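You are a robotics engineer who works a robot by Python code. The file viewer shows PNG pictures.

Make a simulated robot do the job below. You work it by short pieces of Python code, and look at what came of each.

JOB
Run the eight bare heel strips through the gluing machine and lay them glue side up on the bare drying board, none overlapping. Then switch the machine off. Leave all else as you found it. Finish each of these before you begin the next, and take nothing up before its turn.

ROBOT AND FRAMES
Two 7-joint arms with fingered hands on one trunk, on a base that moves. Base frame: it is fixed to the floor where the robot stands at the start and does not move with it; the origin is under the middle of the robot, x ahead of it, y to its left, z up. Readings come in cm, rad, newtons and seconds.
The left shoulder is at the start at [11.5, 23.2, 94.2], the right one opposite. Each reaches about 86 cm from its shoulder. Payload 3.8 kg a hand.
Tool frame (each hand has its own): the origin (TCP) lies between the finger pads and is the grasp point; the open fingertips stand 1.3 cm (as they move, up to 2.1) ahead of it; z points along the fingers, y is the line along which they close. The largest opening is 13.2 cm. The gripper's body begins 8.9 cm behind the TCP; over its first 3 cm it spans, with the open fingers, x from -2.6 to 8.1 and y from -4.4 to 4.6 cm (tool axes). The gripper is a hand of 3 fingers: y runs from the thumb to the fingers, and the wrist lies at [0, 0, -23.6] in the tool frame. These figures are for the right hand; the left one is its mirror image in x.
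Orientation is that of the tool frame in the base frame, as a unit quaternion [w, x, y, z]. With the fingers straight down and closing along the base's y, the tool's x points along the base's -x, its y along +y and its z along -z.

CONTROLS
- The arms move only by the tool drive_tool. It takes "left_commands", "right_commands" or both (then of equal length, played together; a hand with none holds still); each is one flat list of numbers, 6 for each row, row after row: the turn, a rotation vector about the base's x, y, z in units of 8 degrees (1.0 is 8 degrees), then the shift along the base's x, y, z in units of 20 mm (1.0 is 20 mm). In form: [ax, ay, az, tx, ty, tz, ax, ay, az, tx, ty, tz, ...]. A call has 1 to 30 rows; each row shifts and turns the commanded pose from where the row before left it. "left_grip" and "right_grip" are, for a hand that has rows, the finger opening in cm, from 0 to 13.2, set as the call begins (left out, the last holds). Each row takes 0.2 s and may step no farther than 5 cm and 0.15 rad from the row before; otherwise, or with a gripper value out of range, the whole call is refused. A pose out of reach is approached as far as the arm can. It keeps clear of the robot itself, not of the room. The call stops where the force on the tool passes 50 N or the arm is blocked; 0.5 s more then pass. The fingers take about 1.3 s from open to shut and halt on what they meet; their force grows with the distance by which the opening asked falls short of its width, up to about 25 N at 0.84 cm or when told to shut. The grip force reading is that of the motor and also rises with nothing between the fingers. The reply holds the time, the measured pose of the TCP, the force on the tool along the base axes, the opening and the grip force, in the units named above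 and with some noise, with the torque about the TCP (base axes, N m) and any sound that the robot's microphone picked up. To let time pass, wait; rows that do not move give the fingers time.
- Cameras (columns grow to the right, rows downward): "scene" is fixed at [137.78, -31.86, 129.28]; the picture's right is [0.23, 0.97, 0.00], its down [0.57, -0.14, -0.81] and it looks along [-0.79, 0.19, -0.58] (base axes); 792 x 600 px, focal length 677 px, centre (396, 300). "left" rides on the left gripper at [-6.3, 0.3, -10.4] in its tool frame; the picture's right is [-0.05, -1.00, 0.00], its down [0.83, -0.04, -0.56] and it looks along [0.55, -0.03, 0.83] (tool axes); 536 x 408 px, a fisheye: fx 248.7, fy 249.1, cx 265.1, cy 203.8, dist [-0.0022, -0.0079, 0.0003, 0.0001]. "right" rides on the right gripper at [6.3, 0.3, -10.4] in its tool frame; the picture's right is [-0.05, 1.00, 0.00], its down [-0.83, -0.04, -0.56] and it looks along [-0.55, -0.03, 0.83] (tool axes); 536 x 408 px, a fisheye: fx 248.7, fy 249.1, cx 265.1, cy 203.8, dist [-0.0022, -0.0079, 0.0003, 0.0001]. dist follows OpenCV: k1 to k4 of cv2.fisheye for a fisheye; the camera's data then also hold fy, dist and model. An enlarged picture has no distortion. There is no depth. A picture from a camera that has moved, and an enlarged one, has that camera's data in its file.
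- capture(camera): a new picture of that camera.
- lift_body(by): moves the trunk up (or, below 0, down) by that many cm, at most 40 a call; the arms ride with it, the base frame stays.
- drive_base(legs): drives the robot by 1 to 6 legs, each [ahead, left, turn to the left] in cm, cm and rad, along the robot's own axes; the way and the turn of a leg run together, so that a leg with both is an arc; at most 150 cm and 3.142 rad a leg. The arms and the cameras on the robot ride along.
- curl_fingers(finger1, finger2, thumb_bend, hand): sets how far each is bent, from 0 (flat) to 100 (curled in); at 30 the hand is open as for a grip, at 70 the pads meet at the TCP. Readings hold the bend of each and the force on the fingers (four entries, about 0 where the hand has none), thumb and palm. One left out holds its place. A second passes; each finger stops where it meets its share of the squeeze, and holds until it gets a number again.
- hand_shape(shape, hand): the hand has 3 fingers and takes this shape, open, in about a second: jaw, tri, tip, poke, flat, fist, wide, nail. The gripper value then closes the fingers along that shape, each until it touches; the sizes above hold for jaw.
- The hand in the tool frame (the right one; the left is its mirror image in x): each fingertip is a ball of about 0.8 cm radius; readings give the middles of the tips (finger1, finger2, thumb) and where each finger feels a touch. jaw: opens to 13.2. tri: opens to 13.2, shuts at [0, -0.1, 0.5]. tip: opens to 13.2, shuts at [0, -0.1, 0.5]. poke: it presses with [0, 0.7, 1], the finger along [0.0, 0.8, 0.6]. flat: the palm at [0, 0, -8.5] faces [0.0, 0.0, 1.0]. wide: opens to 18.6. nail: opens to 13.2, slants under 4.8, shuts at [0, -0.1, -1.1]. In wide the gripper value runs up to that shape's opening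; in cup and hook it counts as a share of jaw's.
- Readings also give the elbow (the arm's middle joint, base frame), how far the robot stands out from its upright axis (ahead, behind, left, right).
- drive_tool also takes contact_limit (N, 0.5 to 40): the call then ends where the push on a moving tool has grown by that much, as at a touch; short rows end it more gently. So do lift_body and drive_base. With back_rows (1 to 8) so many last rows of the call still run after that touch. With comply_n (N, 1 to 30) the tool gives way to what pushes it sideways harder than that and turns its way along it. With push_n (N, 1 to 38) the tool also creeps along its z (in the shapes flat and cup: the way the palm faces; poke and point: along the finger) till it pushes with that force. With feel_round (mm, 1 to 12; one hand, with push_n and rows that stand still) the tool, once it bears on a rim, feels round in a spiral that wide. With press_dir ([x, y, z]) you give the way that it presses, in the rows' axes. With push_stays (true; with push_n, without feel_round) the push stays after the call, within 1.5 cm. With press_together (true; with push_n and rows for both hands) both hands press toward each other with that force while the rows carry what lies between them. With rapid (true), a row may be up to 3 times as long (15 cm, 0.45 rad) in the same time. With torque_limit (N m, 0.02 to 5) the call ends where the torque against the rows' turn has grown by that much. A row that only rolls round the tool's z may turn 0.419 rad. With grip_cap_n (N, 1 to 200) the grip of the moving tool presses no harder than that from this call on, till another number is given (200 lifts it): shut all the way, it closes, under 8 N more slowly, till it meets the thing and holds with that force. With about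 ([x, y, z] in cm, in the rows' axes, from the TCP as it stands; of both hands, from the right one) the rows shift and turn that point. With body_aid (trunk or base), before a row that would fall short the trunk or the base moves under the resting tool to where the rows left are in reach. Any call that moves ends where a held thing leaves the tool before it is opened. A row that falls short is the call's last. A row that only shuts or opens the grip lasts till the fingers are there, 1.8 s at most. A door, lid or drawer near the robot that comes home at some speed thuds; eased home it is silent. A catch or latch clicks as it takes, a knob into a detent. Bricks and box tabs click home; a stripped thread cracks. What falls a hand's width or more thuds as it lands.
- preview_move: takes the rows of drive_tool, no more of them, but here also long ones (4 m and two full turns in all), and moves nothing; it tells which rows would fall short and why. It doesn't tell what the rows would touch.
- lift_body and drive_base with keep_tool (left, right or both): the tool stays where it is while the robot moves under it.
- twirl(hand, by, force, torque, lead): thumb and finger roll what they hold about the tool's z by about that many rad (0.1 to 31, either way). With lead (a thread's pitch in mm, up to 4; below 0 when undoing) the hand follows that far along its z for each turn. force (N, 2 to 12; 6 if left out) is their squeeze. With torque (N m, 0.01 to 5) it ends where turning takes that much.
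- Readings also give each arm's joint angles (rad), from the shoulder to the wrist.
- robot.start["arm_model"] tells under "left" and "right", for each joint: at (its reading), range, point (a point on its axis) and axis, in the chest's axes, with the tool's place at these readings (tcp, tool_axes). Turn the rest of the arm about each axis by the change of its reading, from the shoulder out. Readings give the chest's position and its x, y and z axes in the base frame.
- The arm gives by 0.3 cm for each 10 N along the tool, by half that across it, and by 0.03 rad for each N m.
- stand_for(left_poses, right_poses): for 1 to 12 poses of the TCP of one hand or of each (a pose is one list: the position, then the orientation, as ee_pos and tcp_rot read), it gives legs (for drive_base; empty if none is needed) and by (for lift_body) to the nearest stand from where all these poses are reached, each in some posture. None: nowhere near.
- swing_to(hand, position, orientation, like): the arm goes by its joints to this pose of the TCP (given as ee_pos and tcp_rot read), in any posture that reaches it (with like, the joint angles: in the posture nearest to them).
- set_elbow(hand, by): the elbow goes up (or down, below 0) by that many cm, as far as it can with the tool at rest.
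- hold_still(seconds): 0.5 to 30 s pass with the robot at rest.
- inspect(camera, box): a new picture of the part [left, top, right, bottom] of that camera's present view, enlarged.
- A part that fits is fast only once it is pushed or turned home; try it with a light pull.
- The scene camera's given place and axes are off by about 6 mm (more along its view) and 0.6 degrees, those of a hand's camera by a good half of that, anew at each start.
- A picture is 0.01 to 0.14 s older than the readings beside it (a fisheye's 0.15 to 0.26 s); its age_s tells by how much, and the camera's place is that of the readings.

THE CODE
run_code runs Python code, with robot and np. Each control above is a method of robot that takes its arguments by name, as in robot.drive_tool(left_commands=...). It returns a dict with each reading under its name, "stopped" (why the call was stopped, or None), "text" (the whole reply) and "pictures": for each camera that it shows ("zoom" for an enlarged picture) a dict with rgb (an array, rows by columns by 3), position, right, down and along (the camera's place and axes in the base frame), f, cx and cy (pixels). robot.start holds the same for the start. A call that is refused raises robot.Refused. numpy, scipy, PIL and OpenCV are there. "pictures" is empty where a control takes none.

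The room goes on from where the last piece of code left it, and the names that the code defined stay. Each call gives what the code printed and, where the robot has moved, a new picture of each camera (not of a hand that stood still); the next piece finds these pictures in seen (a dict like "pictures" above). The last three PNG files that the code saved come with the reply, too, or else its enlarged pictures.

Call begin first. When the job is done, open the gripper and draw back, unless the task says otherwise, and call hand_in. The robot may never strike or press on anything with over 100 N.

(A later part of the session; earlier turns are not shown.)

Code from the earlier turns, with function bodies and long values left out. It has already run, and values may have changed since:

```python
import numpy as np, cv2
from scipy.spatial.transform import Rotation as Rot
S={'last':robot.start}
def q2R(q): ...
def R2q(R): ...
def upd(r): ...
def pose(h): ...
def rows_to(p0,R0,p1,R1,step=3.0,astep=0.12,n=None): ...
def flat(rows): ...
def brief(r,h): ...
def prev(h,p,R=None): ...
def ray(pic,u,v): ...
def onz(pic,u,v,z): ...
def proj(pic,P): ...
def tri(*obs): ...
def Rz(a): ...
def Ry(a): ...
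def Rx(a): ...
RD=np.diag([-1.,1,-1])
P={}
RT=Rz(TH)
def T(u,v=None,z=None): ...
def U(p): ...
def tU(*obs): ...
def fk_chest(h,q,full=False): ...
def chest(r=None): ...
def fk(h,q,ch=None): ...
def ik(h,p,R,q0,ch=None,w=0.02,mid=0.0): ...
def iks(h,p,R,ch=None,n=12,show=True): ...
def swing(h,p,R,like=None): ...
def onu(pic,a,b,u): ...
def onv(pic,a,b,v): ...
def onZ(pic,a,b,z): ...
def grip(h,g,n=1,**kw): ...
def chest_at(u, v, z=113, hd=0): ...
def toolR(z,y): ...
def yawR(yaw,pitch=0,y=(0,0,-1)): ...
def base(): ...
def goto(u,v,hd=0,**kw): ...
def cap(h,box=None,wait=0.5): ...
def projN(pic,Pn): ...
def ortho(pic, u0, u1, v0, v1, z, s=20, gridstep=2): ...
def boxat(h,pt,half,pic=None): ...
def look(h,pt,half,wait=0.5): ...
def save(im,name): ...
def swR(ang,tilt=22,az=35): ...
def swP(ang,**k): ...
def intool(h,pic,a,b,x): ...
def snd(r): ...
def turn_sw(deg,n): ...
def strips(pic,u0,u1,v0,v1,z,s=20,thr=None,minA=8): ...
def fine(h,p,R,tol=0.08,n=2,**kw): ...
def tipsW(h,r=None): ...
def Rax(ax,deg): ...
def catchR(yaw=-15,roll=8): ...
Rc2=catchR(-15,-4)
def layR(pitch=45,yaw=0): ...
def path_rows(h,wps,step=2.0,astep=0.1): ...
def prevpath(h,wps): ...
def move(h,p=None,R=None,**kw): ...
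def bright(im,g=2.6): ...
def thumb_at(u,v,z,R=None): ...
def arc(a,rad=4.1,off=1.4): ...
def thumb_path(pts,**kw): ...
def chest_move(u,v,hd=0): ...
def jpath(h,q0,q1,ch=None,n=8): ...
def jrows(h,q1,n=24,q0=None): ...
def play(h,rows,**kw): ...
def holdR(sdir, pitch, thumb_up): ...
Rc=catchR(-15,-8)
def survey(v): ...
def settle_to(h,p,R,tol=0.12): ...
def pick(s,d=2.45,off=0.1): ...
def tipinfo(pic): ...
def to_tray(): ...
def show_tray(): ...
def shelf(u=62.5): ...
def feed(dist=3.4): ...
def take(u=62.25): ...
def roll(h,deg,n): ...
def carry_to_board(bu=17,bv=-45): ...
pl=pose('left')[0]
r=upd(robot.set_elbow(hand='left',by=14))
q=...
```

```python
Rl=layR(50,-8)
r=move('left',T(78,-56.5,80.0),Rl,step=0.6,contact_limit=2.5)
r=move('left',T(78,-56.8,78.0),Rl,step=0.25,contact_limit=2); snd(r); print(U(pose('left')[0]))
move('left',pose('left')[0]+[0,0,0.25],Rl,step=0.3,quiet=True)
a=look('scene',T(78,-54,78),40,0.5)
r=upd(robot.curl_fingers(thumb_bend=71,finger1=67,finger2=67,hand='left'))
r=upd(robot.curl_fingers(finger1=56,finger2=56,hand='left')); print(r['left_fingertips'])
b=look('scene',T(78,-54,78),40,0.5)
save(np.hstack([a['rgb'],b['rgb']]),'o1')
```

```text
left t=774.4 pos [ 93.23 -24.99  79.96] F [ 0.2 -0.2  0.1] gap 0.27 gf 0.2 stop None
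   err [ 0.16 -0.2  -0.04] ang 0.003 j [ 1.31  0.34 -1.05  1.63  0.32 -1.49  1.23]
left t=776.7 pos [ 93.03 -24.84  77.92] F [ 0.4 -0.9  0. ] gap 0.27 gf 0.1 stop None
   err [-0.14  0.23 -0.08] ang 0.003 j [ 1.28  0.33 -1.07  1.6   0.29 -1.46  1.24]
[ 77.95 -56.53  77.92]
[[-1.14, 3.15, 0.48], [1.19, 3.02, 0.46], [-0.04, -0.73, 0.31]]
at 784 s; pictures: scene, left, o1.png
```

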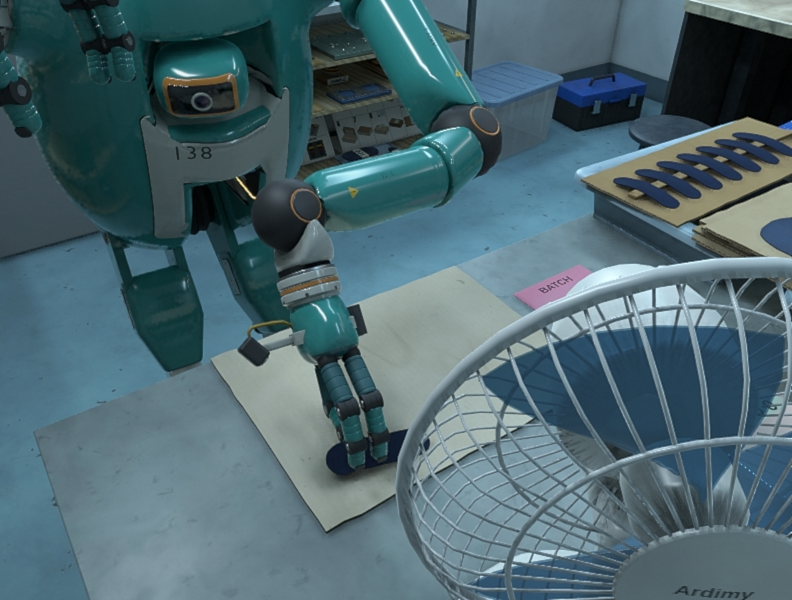

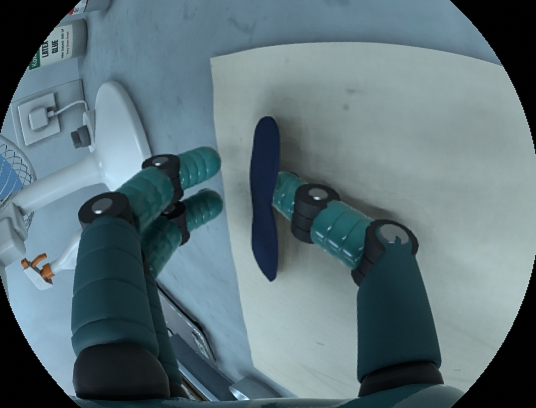

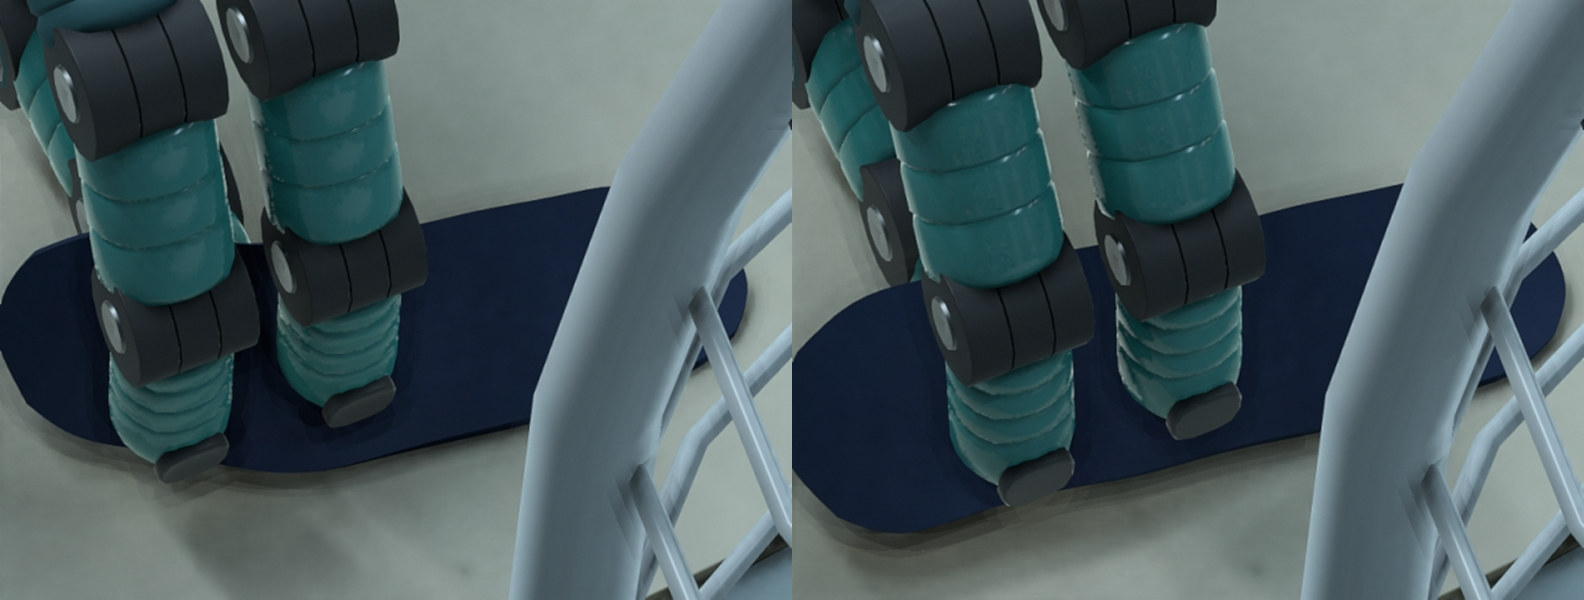

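```python
def rollout(deg=32,rise=0.4,back=2.2):
    p,R=pose('left'); tp=tipsW('left')[2]; ax=R[:,0]
    if (Rax(ax,10)@R)[2,2]>R[2,2]: ax=-ax
    Q=Rax(ax,deg); fw=np.array([R[0,2],R[1,2],0]); fw/=np.linalg.norm(fw)
    move('left',tp+Q@(p-tp)+[0,0,rise],Q@R,step=0.5,astep=0.06,contact_limit=3,quiet=True)
    a=cap('left',[170,90,370,310],0.5)
    r=upd(robot.drive_tool(left_commands=flat([[0,0,0]+list((-fw*back/6+np.array([0,0,0.08]))/2)]*6))); brief(r,'left'); snd(r)
    b=cap('left',[150,90,370,310],0.5)
    save(np.hstack([a['rgb'],b['rgb']]),'o1')
r=upd(robot.curl_fingers(finger1=50,finger2=50,hand='left'))
rollout()
```

```text
left t=793.0 pos [ 91.23 -25.22  78.85] F [-0.1  0.1 -0.8] gap 3.38 gf 0.0 stop None
at 795 s; pictures: scene, left, o1.png
```

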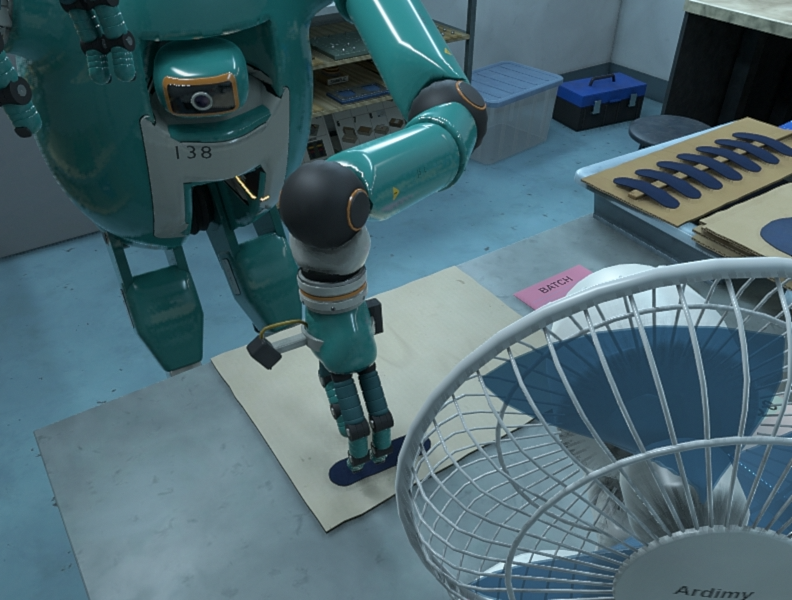

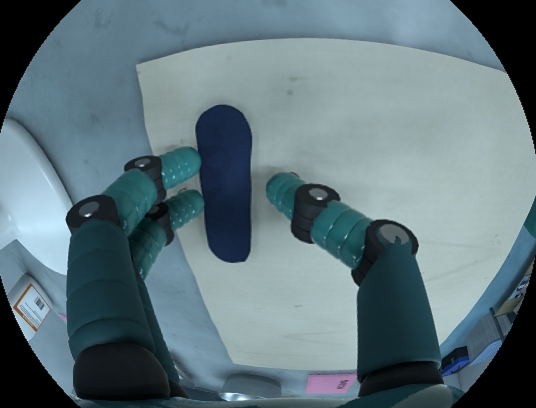

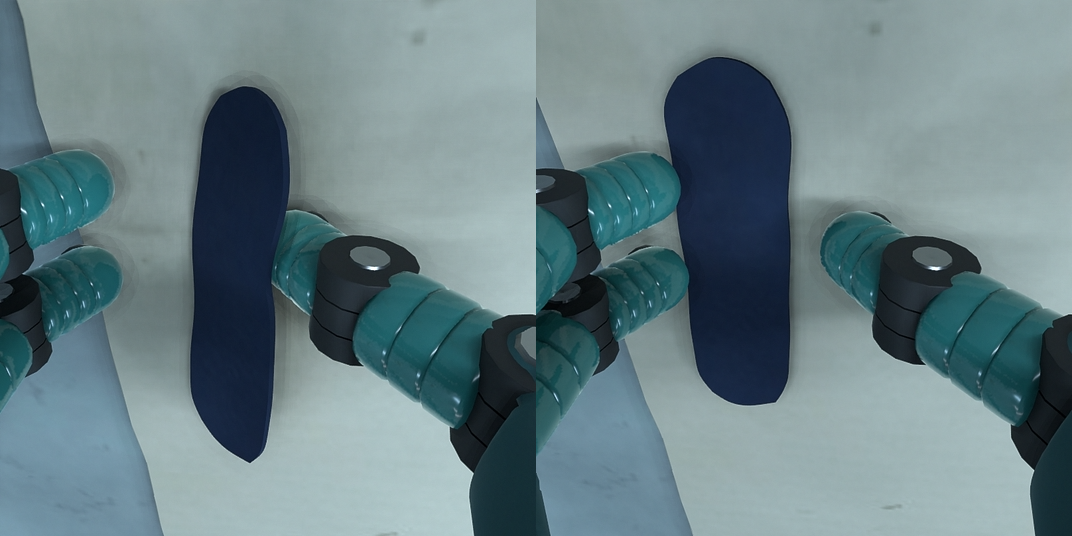

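```python
move('left',pose('left')[0]+[0,0,6],None,step=1.5,quiet=True)
move('left',T(70,-40,96),layR(70,-8),step=2)
r=upd(robot.hold_still(seconds=0.5))
sc2=robot.capture(camera='scene')['pictures']['scene']
def col(pic,P_,k=2):
    a,b=proj(pic,P_); a=int(round(a));b=int(round(b)); return pic['rgb'][b-k:b+k+1,a-k:a+k+1].reshape(-1,3).mean(0)
im=sc2['rgb']
print('laid',im[462:468,362:372].reshape(-1,3).mean(0),'bare',im[183:187,640:650].reshape(-1,3).mean(0),im[177:181,664:672].reshape(-1,3).mean(0),'finished',im[230:240,772:785].reshape(-1,3).mean(0))
z=cap('scene',[310,410,450,510],0); save(bright(z['rgb'],1.5),'o1')
P['x1']=look('left',T(79,-54,76.4),60,0); save(bright(P['x1']['rgb'],1.5),'o2')
```

```text
left t=800.8 pos [ 79.76 -12.1   96.04] F [0.1 0.  0. ] gap 3.38 gf 0.1 stop None
   err [0.07 0.16 0.04] ang 0.006 j [ 1.56  0.94 -0.86  2.1   1.25 -1.76  1.25]
laid [29.27 44.93 71.22] bare [29.5  45.02 70.78] [28.28 43.62 68.88] finished [ 56.99  81.85 114.88]
at 804 s; pictures: scene, left, o1.png, o2.png
```

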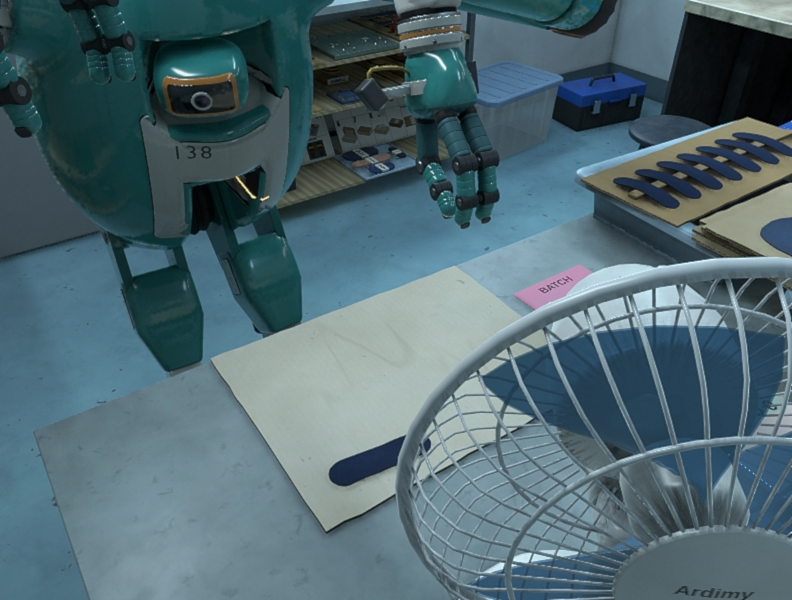

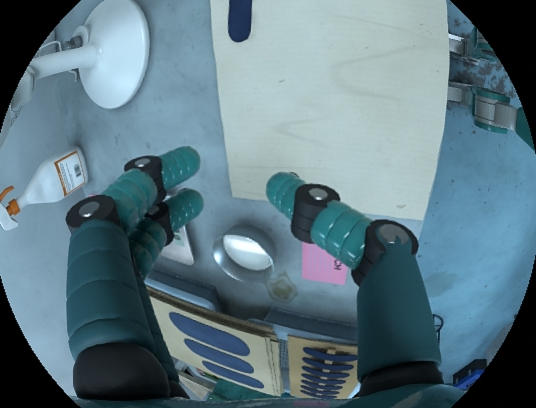

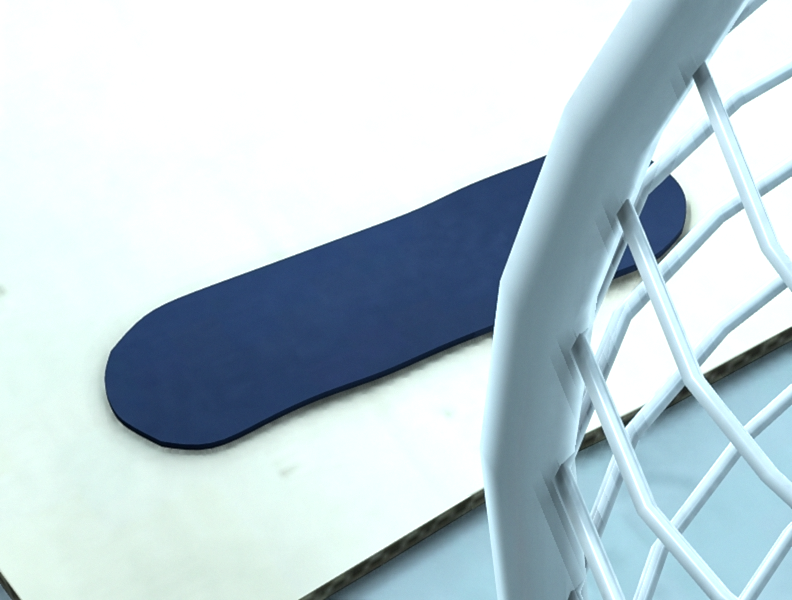

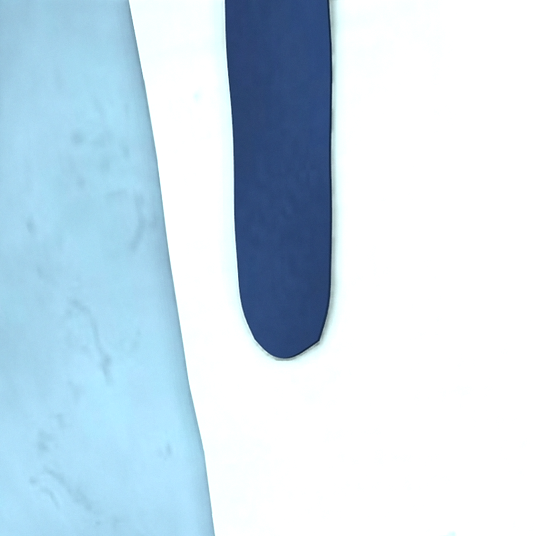

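```python
import glob,os
fs=sorted(glob.glob('*left*.png')); print(len(fs),fs[:5],fs[-3:]); print(os.listdir('.')[:10])
def rawlike(pose_p,pose_R,h):
    ref=robot.start['pictures'][h]; p0=np.array(robot.start[h+'_ee_pos']); R0=q2R(robot.start[h+'_tcp_rot']); d=dict(ref)
    d['position']=pose_p+pose_R@R0.T@(ref['position']-p0)
    for k in ['right','down','along']: d[k]=pose_R@R0.T@ref[k]
    return d
A=rawlike(T(62.1,82.9,96.75),Rc,'left')
B=rawlike(T(22,90,107.8),yawR(-15),'left')
print('lamp1 ends',tU((A,406,142),(B,386,105)),tU((A,452,221),(B,423,163)))
for uv in [(406,142),(452,221),(458,40)]: print(onZ(A,*uv,250))
```

```text
0 [] []
['o3.png', 'now.json', '.link', '.new', '.mark', '.shown', 'o1.png', 'printed.txt', 'o2.png', 'pics']
lamp1 ends (array([218.98,  13.53, 223.37]), [0.76, 0.76]) (array([126.61,  19.7 , 213.84]), [1.5, 1.5])
[253.54  -3.72 250.  ]
[149.11  -0.1  250.  ]
[254.24 116.13 250.  ]
at 804 s; pictures: none, as the robot has not moved
```

```python
move('left',T(70,-25,102),layR(60,-8),step=2.5,quiet=True)
ims=[]
for p in [T(73,-62,92),T(67,-62,92),T(78,-58,92)]:
    move('right',p,RT@Rz(35)@RD,step=2.5,grip=12,quiet=True)
    pic=look('right',T(79,-54,76.4),55); ims.append(pic['rgb']); print(U(pic['position']))
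save(np.hstack(ims),'o1')
```

```text
[ 67.5  -65.39 102.25]
[ 61.62 -65.2  102.43]
[ 72.66 -61.15 102.42]
at 820 s; pictures: scene, right, left, o1.png
```

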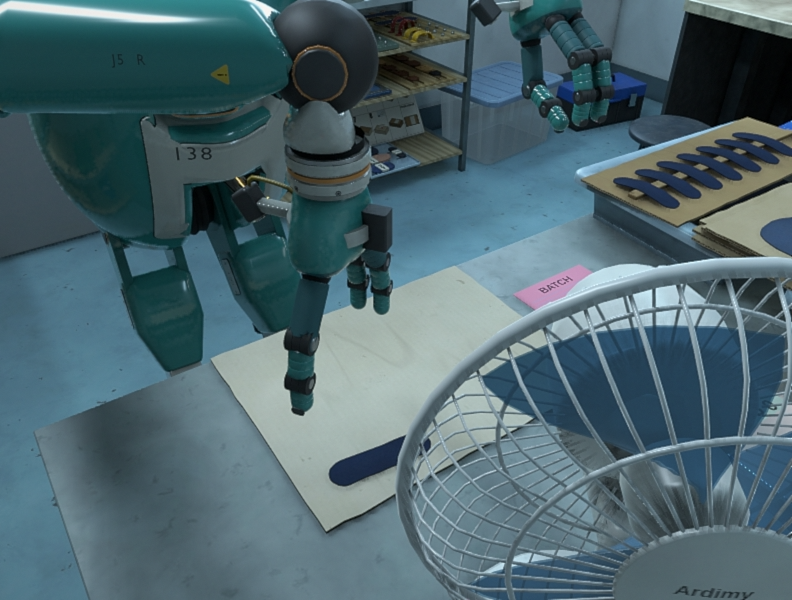

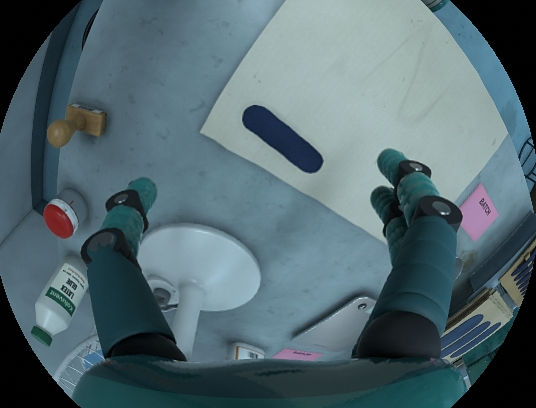

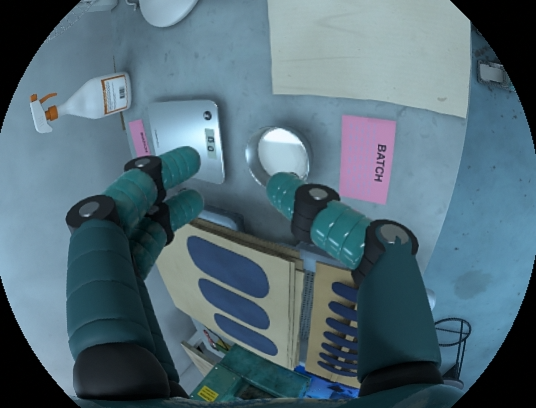

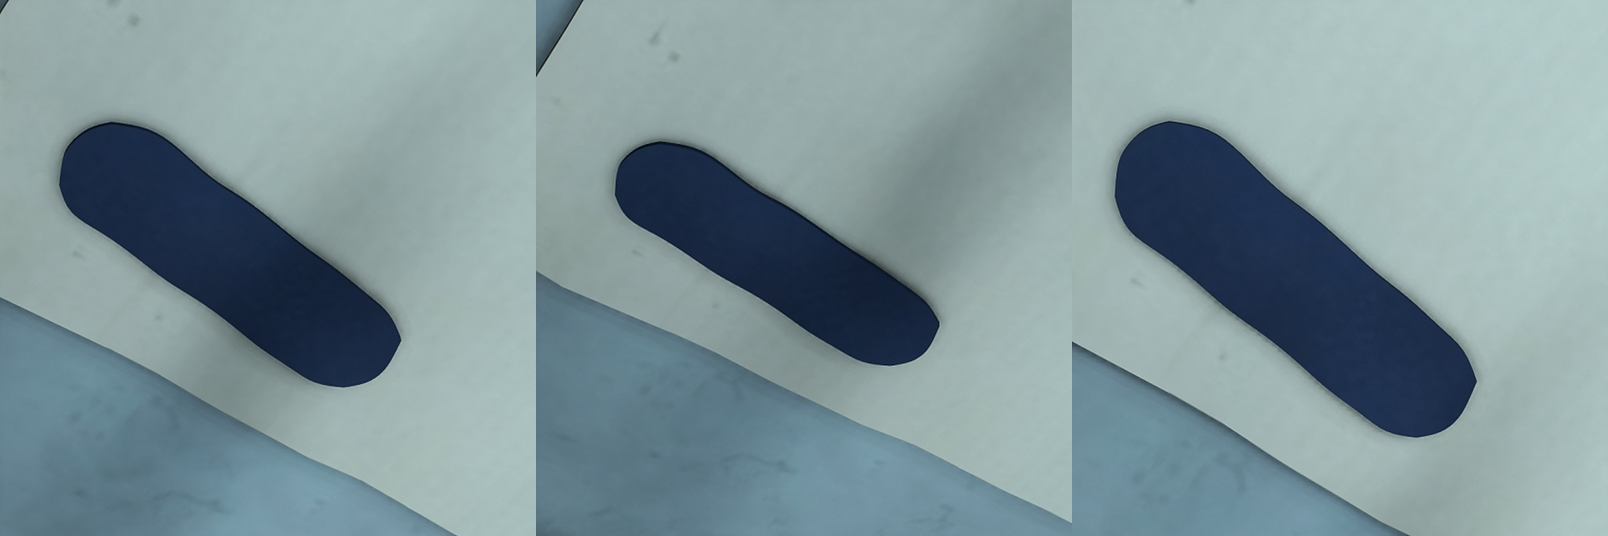

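```python
def rel(u,v,z):
    bu,bv,bh=base(); return T(bu+u,bv+v,z)
def elbow_low(maxj2=1.15,by=-14):
    j=S['last']['left_joint angles']
    if j[1]>maxj2 or j[0]>1.3:
        r=upd(robot.set_elbow(hand='left',by=by)); print('elbow',U(r['left_elbow']),r['left_joint angles'])
def back_to_machine(bv=54):
    move('right',rel(43,-20,112),RT@Rz(30)@Ry(-10)@RD,step=3,quiet=True)
    move('left',rel(54,22,102),layR(20,-15),step=2.5)
    elbow_low()
    move('left',rel(55,33,113),layR(0,-15),step=2.5)
    elbow_low()
    r=goto(11,bv,0); snd(r)
    bu,bv_,bh=base()
    if abs(bu-11)>1.5 or abs(bv_-bv)>2 or abs(bh)>2: goto(11,bv,0)
    move('left',T(64,92,108),layR(0,-15),step=2.5,quiet=True)
    r=roll('left',180,22)
    move('left',T(62.3,88,96.5),Rc,step=2)
    r=upd(robot.curl_fingers(finger1=70,finger2=70,thumb_bend=50,hand='left')); print(r['left_fingertips'],U(r['left_elbow']))
back_to_machine()
move('right',T(57,70,108),RT@Rz(25)@RD,step=3,grip=12)
P['y1']=look('right',T(56,73,96.5),55); save(bright(P['y1']['rgb'],2),'o1')
```

```text
left t=826.1 pos [ 80.69   0.64 102.11] F [ 0.1  0.  -0.7] gap 3.41 gf 0.1 stop None
   err [-0.02  0.09  0.11] ang 0.007 j [ 0.89  1.49 -0.53  2.45  0.39 -0.96  1.28]
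elbow [39.43 -0.79 96.04] [0.644, 1.03, -0.106, 2.428, 0.501, -1.173, 0.757]
left t=830.0 pos [ 77.8   11.29 112.94] F [ 0.5  0.1 -0.5] gap 3.41 gf 0.1 stop None
   err [ 0.1   0.11 -0.06] ang 0.006 j [ 0.35  1.12  0.35  2.29  0.68 -0.68  0.6 ]
base [11.36 55.35  0.37] None L [ 66.34  88.1  113.02] R [ 54.23  35.1  111.89]
left t=846.4 pos [ 26.79 108.91 108.04] F [ 0.6  0.  -0.4] gap 3.41 gf 0.0 stop None
   U [ 64.04  92.08 108.04] j [-0.36  1.59  0.5   2.23 -0.61 -0.36 -1.  ] elb [ 15.04 111.7  114.  ]
left t=848.5 pos [ 26.58 104.39  96.33] F [ 0.  -0.9  0.1] gap 3.41 gf 0.0 stop None
   err [-0.05 -0.09 -0.17] ang 0.010 j [ 0.02  1.35 -0.13  2.25 -0.88 -0.5  -0.98]
[[-1.19, 0.83, 0.6], [1.23, 0.83, 0.68], [0.04, -4.21, 0.4]] [ 16.27 110.69 104.16]
right t=853.2 pos [ 27.97  85.59 108.15] F [-0.4 -0.4 -1.5] gap 11.95 gf 0.1 stop None
   err [-0.16 -0.19  0.15] ang 0.003 j [ 2.34  0.26 -1.29  1.02  1.91 -1.73 -0.7 ]
at 855 s; pictures: scene, right, left, o1.png
```

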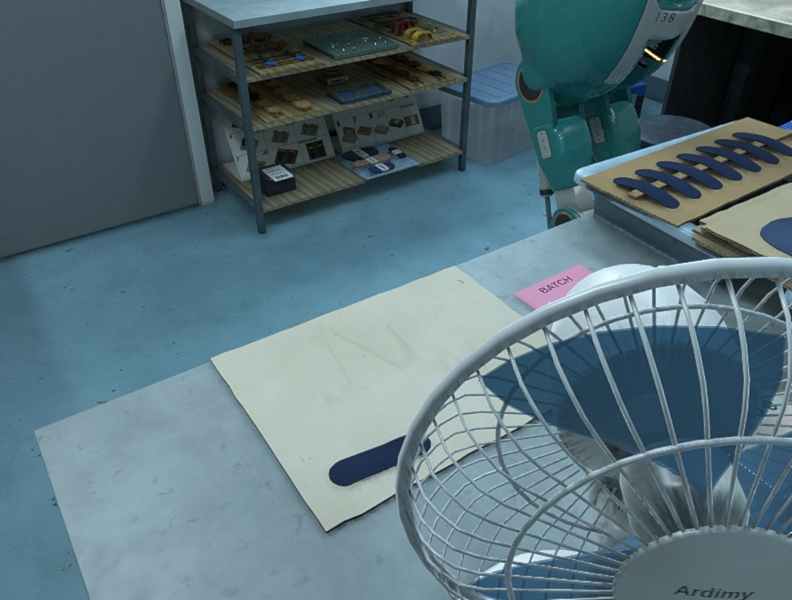

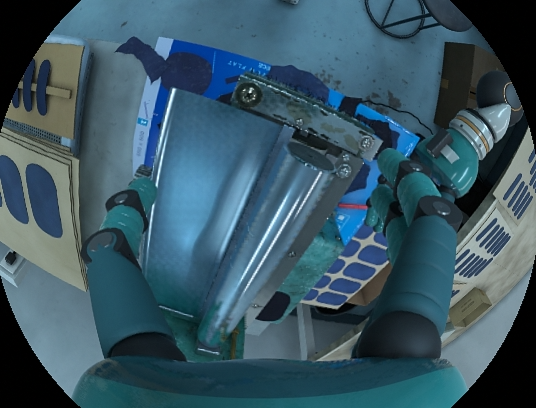

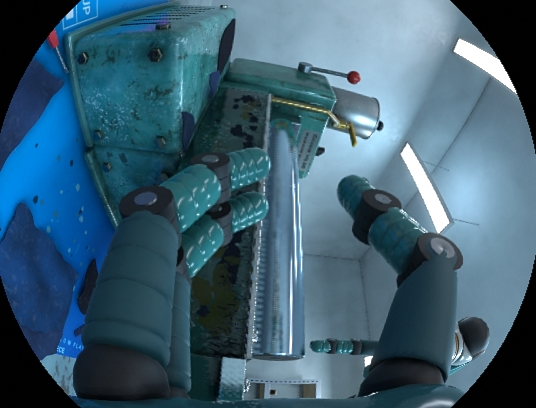

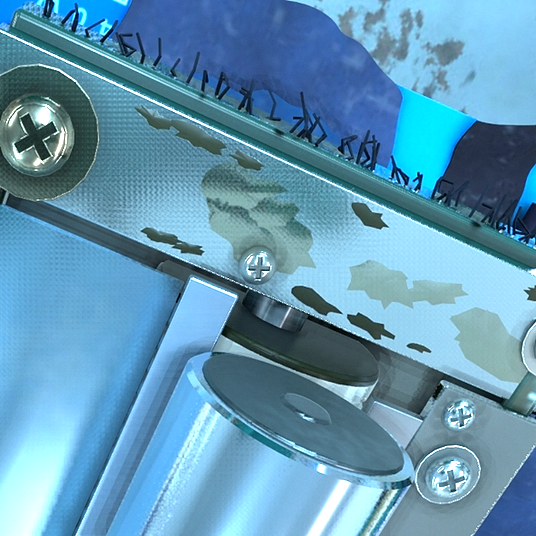

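```python
move('right',T(58,45,106),RT@Rz(10)@RD,step=3,quiet=True)
o,im=survey(30); save(im,'o2')
s=o[0]; assert abs(s['c'][1]-29.9)<1 and s['L']>10
pick(s)
```

```text
strip c [64.41 29.9 ] ang 0.6 L 10.6 W 2.89 A 29.5 [59.12 29.85] [69.72 29.96]
  strip c [64.48 24.95] ang 0.3 L 10.7 W 2.93 A 29.8 [59.15 24.92] [69.82 24.98]
hover [61.63 30.02 84.87] want [61.56 29.97] gap 4.05
down [61.52 30.04 83.67] [0.0, 1.1, 0.0, 0.0, 0.0, 0.0]
shut [61.58 29.91 83.51] 2.38
right t=879.5 pos [46.66 50.01 88.7 ] F [-0.5 -0.3  0.1] gap 2.34 gf 0.6 stop None
at 881 s; pictures: scene, right, o2.png, o1.png
```

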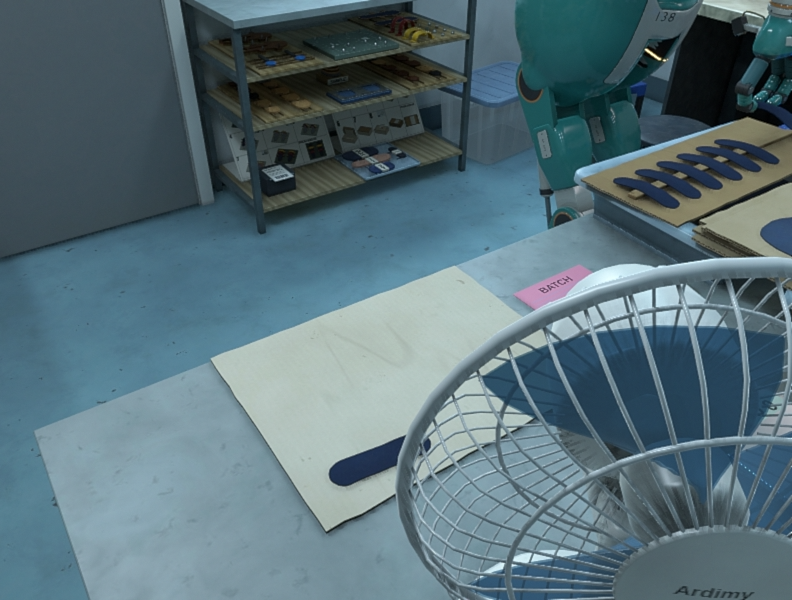

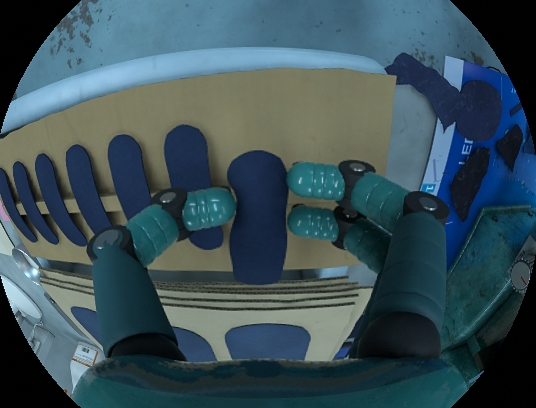

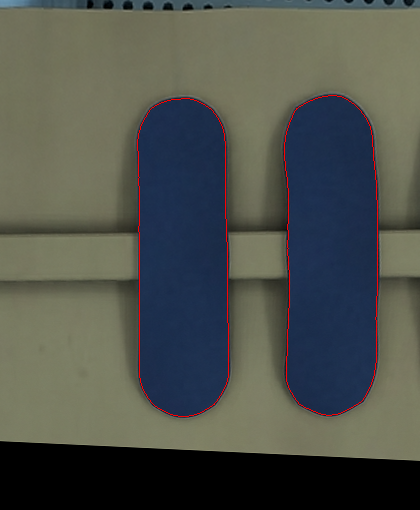

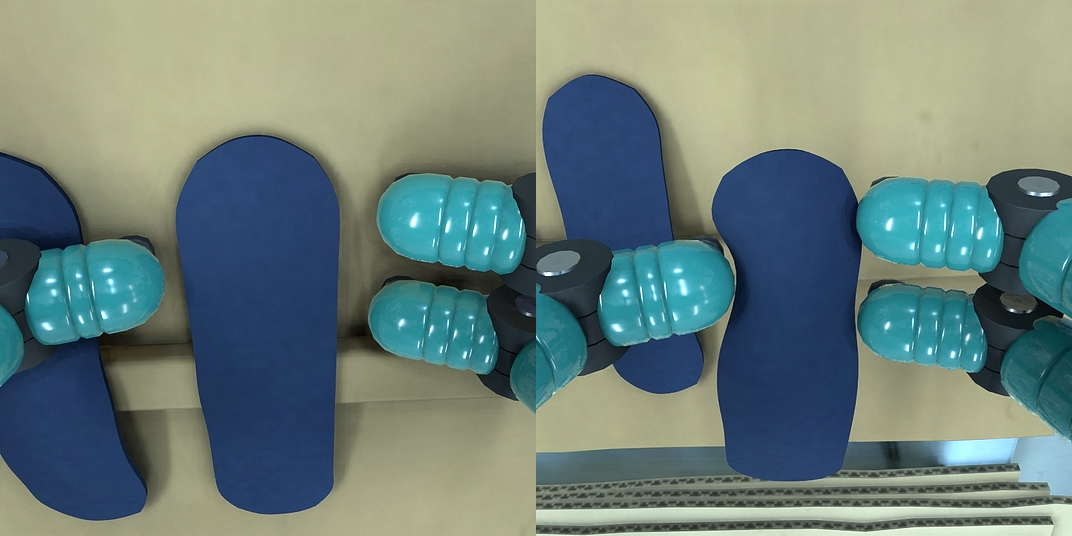

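```python
def shelf(u=62.3):
    r=move('left',T(u,82.9,96.55),Rc,step=0.6,contact_limit=2.5,quiet=True); settle_to('left',T(u,82.9,96.55),Rc); print('shelf',[U(t) for t in tipsW('left')],r['stopped'],S['last']['left_joint angles'])
def lower_on_tray(pitch=2,yaw=1.5,u=62.8,v=62.8):
    r=move('right',T(u,v,97.1+pitch*0.02),RT@Rx(-pitch)@Rz(90+yaw)@RD,step=0.4,contact_limit=2.5,quiet=True); print(r['stopped']); snd(r)
    show_tray(); print([U(t) for t in tipsW('left')])
to_tray(); shelf(); lower_on_tray()
```

```text
shelf [array([63.14, 83.69, 95.71]), array([62.47, 81.48, 96.01]), array([ 62.86,  83.2 , 100.87])] None [0.218, 1.332, -0.344, 2.342, -0.723, -0.656, -1.185]
None
R at [62.83 62.81 97.4 ]
[array([63.14, 83.7 , 95.68]), array([62.48, 81.49, 95.98]), array([ 62.86,  83.21, 100.84])]
at 903 s; pictures: scene, right, left, o1.png
```

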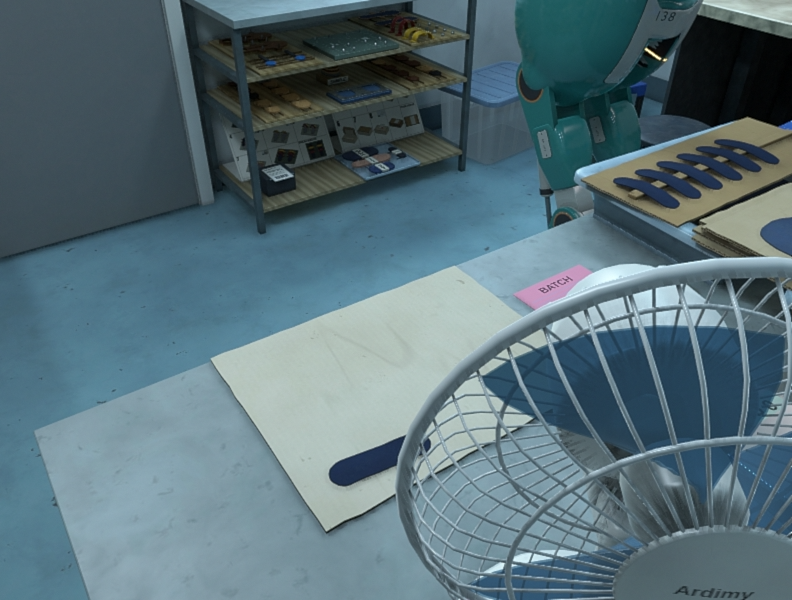

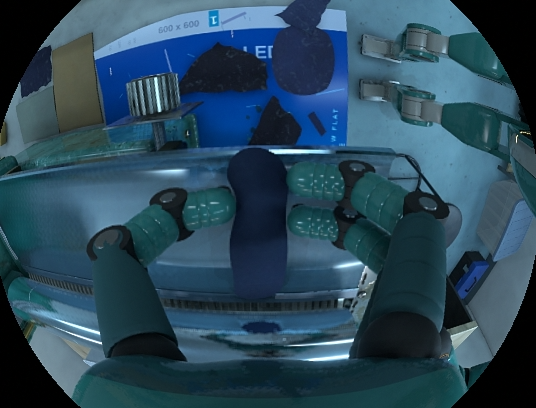

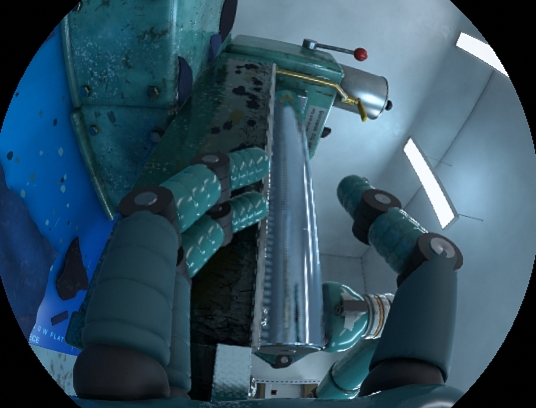

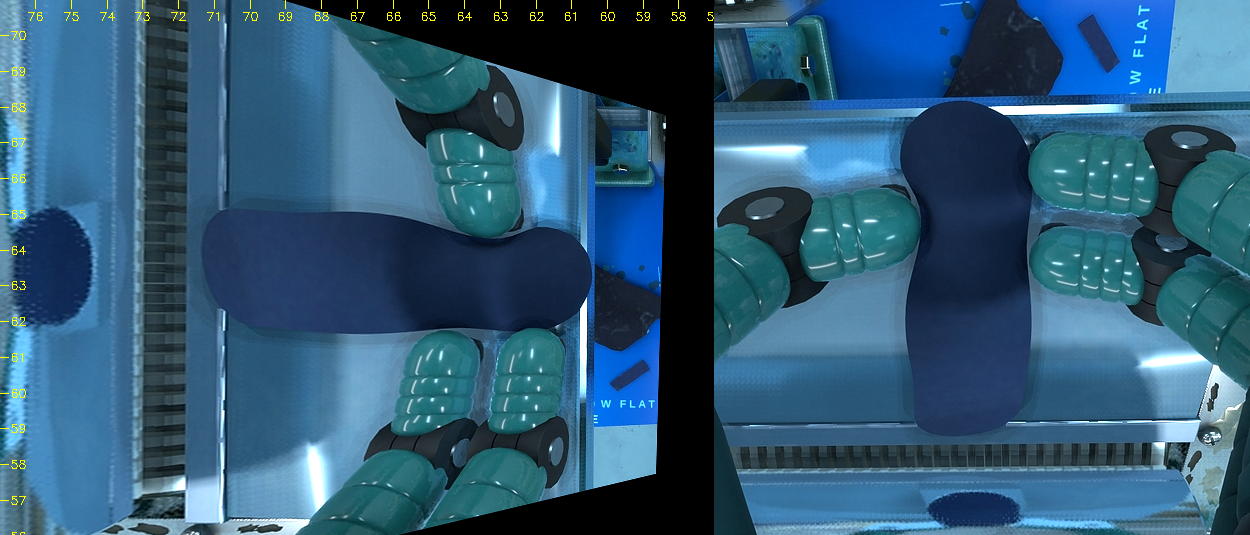

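```python
def nudge(h,du=0,dv=0,dz=0,yaw=0,pitch=0):
    rv=Rot.from_matrix(RT@Rz(yaw)@Rx(-pitch)@RT.T).as_rotvec()/np.radians(8)
    r=upd(robot.drive_tool(**{h+'_commands':flat([list(rv/2)+list(T(du,dv,dz)/4)]*2+[[0]*6])})); print(h,U(r[h+'_ee_pos']),r['stopped'])
nudge('left',dz=-0.2); nudge('right',du=-0.15,dz=-0.25,yaw=1.5)
feed(3.6)
```

```text
left [62.38 82.74 96.51] None
right [62.8  62.72 97.18] None
right t=909.6 pos [34.8  84.54 97.15] F [ 0.1 -0.2 -0.2] gap 2.36 gf 0.1 stop stopped in row 7 (right hand): the held thing left the tool; the commanded pose is now the measured one
[array([63.19, 83.64, 95.54]), array([62.53, 81.42, 95.84]), array([ 62.92,  83.14, 100.7 ])]
at 917 s; pictures: scene, right, o1.png
```

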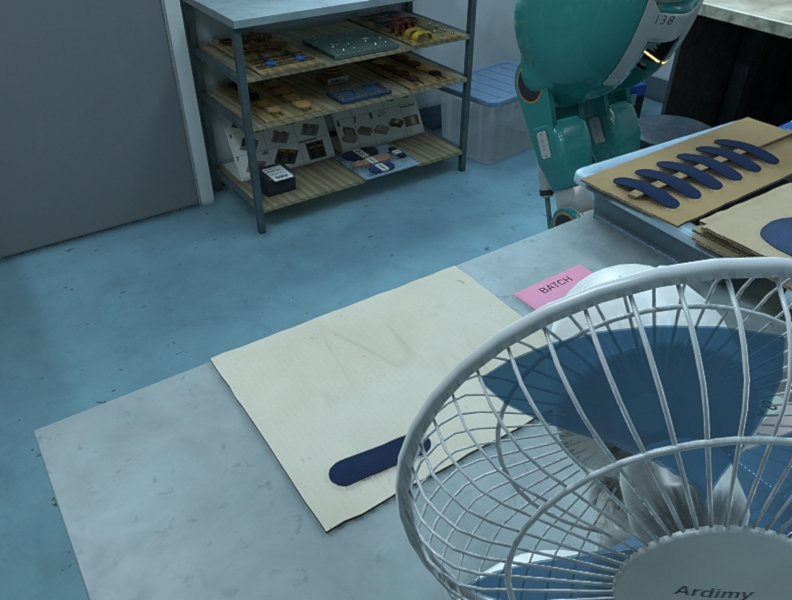

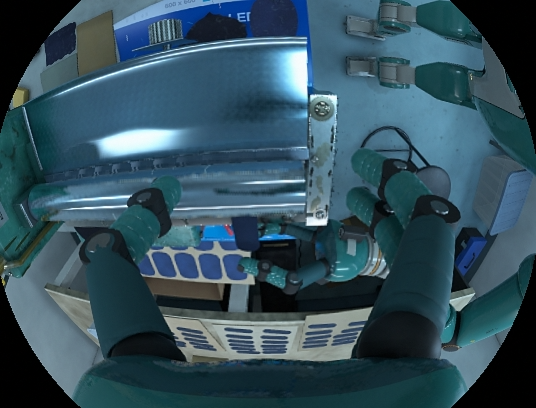

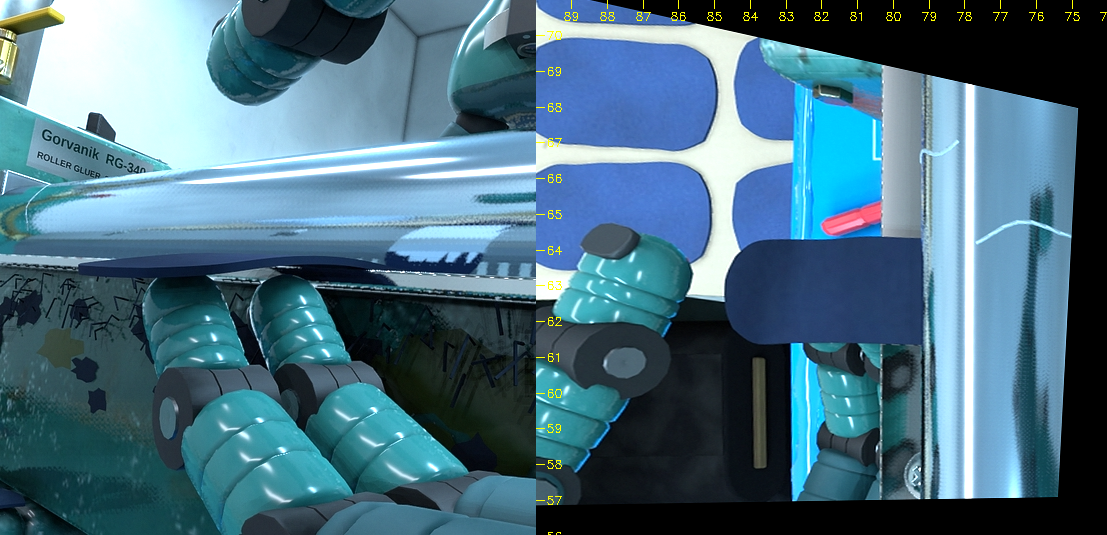

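```python
take(62.05)
```

```text
[[-1.25, 0.9, 0.58], [1.31, 0.95, 0.57], [0.0, -0.41, 0.25]]
at 928 s; pictures: scene, left, o1.png
```

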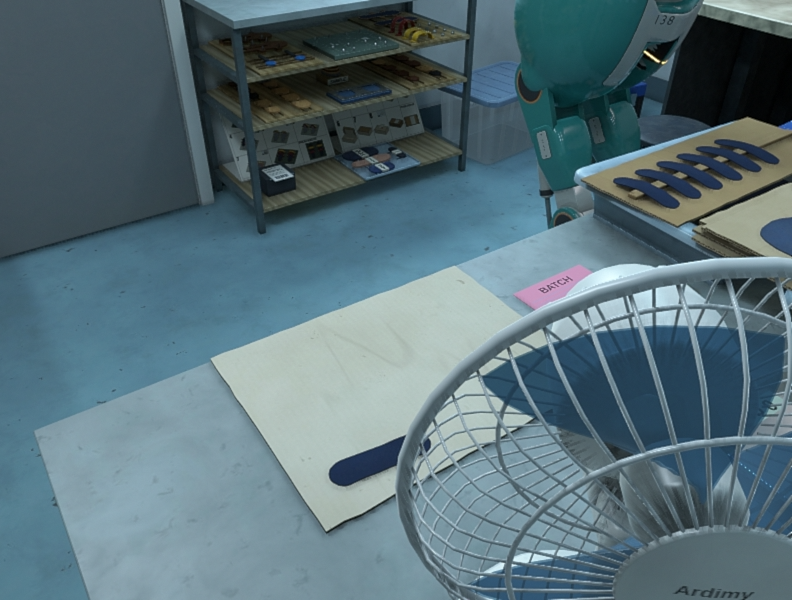

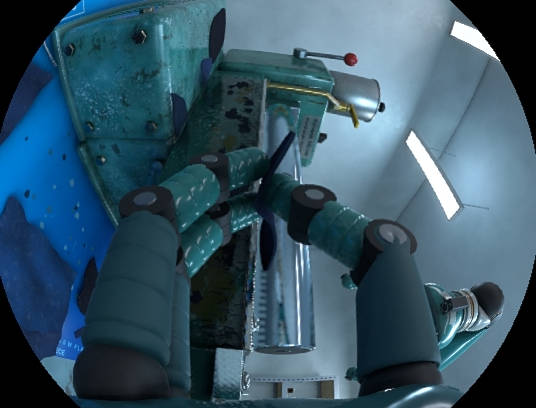

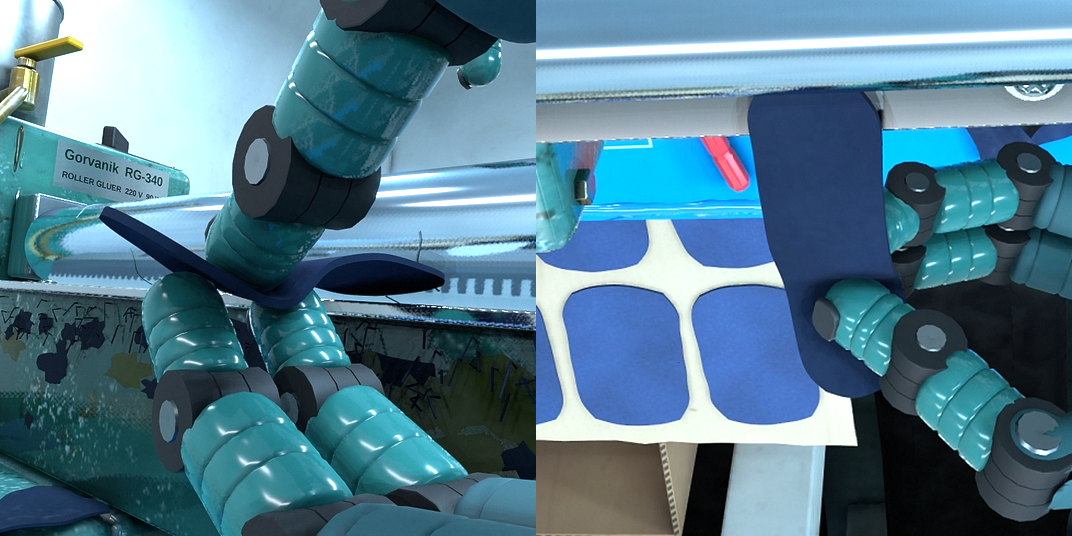

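```python
def out_and_flip():
    move('right',T(58,58,110),RT@Rz(75)@RD,step=2.5,quiet=True)
    move('left',T(62.3,91,99),Rc2,step=1,quiet=True)
    move('left',T(64,92,106),yawR(-15),step=1.2,quiet=True)
    r=roll('left',-180,30); assert not r['stopped']
    elbow_low()
def to_place(u,v,yaw=-8):
    move('right',rel(45,-18,112),RT@Rz(40)@Ry(-10)@RD,step=3,quiet=True)
    move('left',T(67,84,113),layR(5,-15),step=1.8,quiet=True)
    bu,bv=min(u-56.5,21),max(v+6,-49)
    r=goto(min(bu,14),bv,0); snd(r)
    move('left',rel(55,14,100),layR(20,-15),step=2,quiet=True)
    move('left',rel(55,0,90),layR(30,-15),step=2,quiet=True)
    if U(S['last']['left_elbow'])[2]<92:
        r=upd(robot.set_elbow(hand='left',by=12)); print(U(r['left_elbow']),r['left_joint angles'])
    b=base()
    if abs(b[0]-bu)>2 or abs(b[1]-bv)>2.5: goto(bu,bv,0)
    move('left',T(u,v+2,84),layR(50,yaw),step=1.5)
    print('elbow',U(S['last']['left_elbow']),S['last']['left_fingertips'])
out_and_flip(); to_place(78,-39.8)
```

```text
left t=941.8 pos [ 26.84 108.95 105.94] F [ 0.2  0.5 -0.1] gap 0.25 gf 0.1 stop None
   U [ 64.1   92.09 105.94] j [ 0.06  1.07  0.37  2.24  0.63 -0.38  0.54] elb [ 14.11 108.23  97.29]
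base [ 13.99 -33.67   1.06] None L [ 69.34  -3.51 113.1 ] R [ 59.39 -50.23 112.07]
[ 48.2    1.43 100.66] [1.372, 0.672, -1.211, 2.087, 0.147, -1.435, 1.408]
base [ 21.36 -33.52  -0.09] None L [ 75.77 -34.9   89.8 ] R [ 66.07 -51.25 112.1 ]
left t=965.5 pos [86.2  -7.45 84.03] F [ 0.6  0.5 -0.7] gap 0.25 gf 0.0 stop None
   err [-0.17 -0.11  0.03] ang 0.007 j [ 1.44  0.46 -1.13  1.71  0.49 -1.5   1.32]
elbow [ 57.45  -6.5  100.43] [[-1.25, 0.9, 0.58], [1.19, 0.86, 0.53], [0.0, -0.3, 0.09]]
at 966 s; pictures: scene, right, left
```

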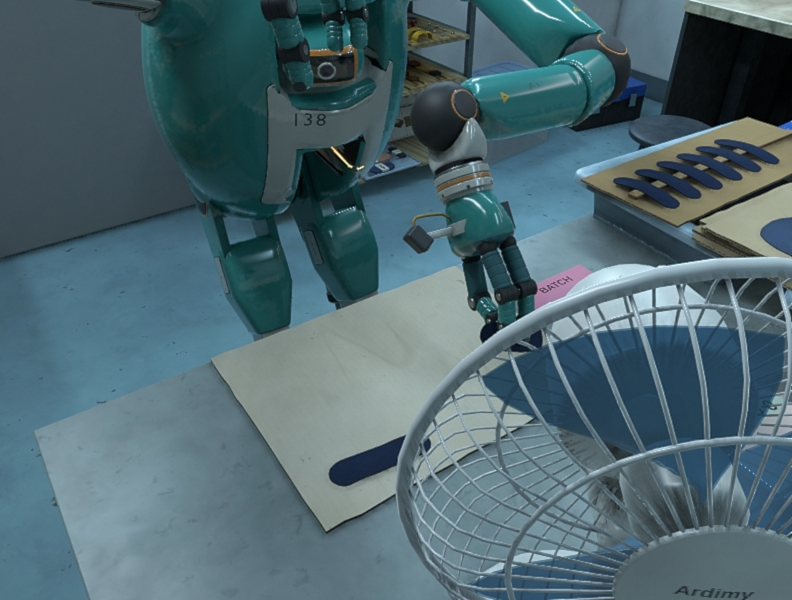

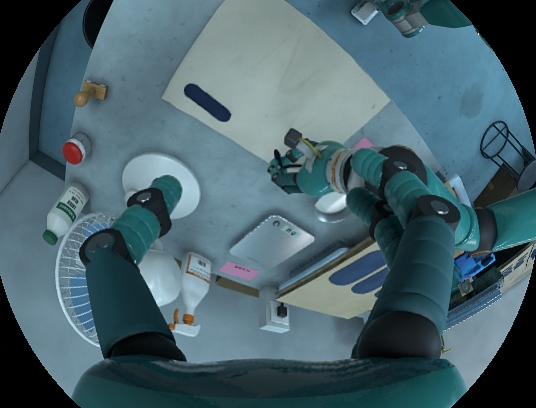

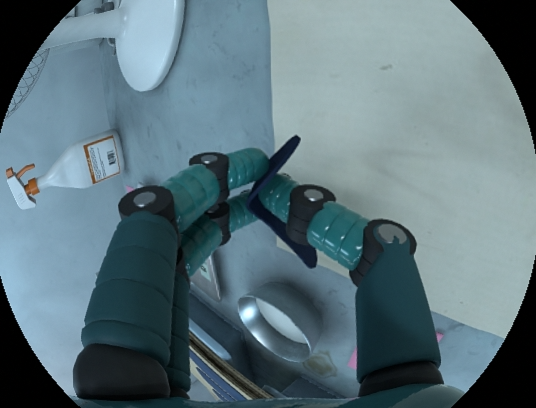

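```python
def lay(u,v,yaw=-8):
    Rl=layR(50,yaw)
    r=move('left',T(u,v+0.2,80.0),Rl,step=0.6,contact_limit=2.5,quiet=True); assert not r['stopped'],r['stopped']
    r=move('left',T(u,v,78.1),Rl,step=0.35,contact_limit=2,quiet=True); snd(r); print(U(pose('left')[0]),r['stopped'])
    if r['stopped']: move('left',pose('left')[0]+[0,0,0.25],Rl,step=0.3,quiet=True)
    r=upd(robot.curl_fingers(thumb_bend=71,finger1=67,finger2=67,hand='left'))
    r=upd(robot.curl_fingers(finger1=58,finger2=58,hand='left'))
    i0=cap('left',[170,90,370,310],0.5)
    r=upd(robot.curl_fingers(finger1=50,finger2=50,hand='left'))
    p,R=pose('left'); tp=tipsW('left')[2]; ax=R[:,0]
    if (Rax(ax,10)@R)[2,2]>R[2,2]: ax=-ax
    Q=Rax(ax,30); fw=np.array([R[0,2],R[1,2],0]); fw/=np.linalg.norm(fw)
    r=move('left',tp+Q@(p-tp)+[0,0,0.45],Q@R,step=0.5,astep=0.06,contact_limit=3,quiet=True); print(r['stopped'],[U(t) for t in tipsW('left')])
    a=cap('left',[170,90,370,310],0.5)
    r=upd(robot.drive_tool(left_commands=flat([[0,0,0]+list((-fw*2.0/6+np.array([0,0,0.08]))/2)]*6))); brief(r,'left'); snd(r)
    b=cap('left',[150,90,370,310],0.5)
    save(np.hstack([i0['rgb'],a['rgb'],b['rgb']]),'o1')
move('right',rel(43,-24,112),None,step=3,quiet=True)
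lay(78,-39.8)
```

```text
[ 77.89 -39.69  77.99] None
None [array([ 82.11, -41.59,  78.48]), array([ 82.48, -39.14,  78.37]), array([ 77.64, -39.64,  77.79])]
left t=984.0 pos [85.5  -9.51 78.71] F [-0.8 -1.4  0. ] gap 3.48 gf 0.0 stop None
at 986 s; pictures: scene, right, left, o1.png
```

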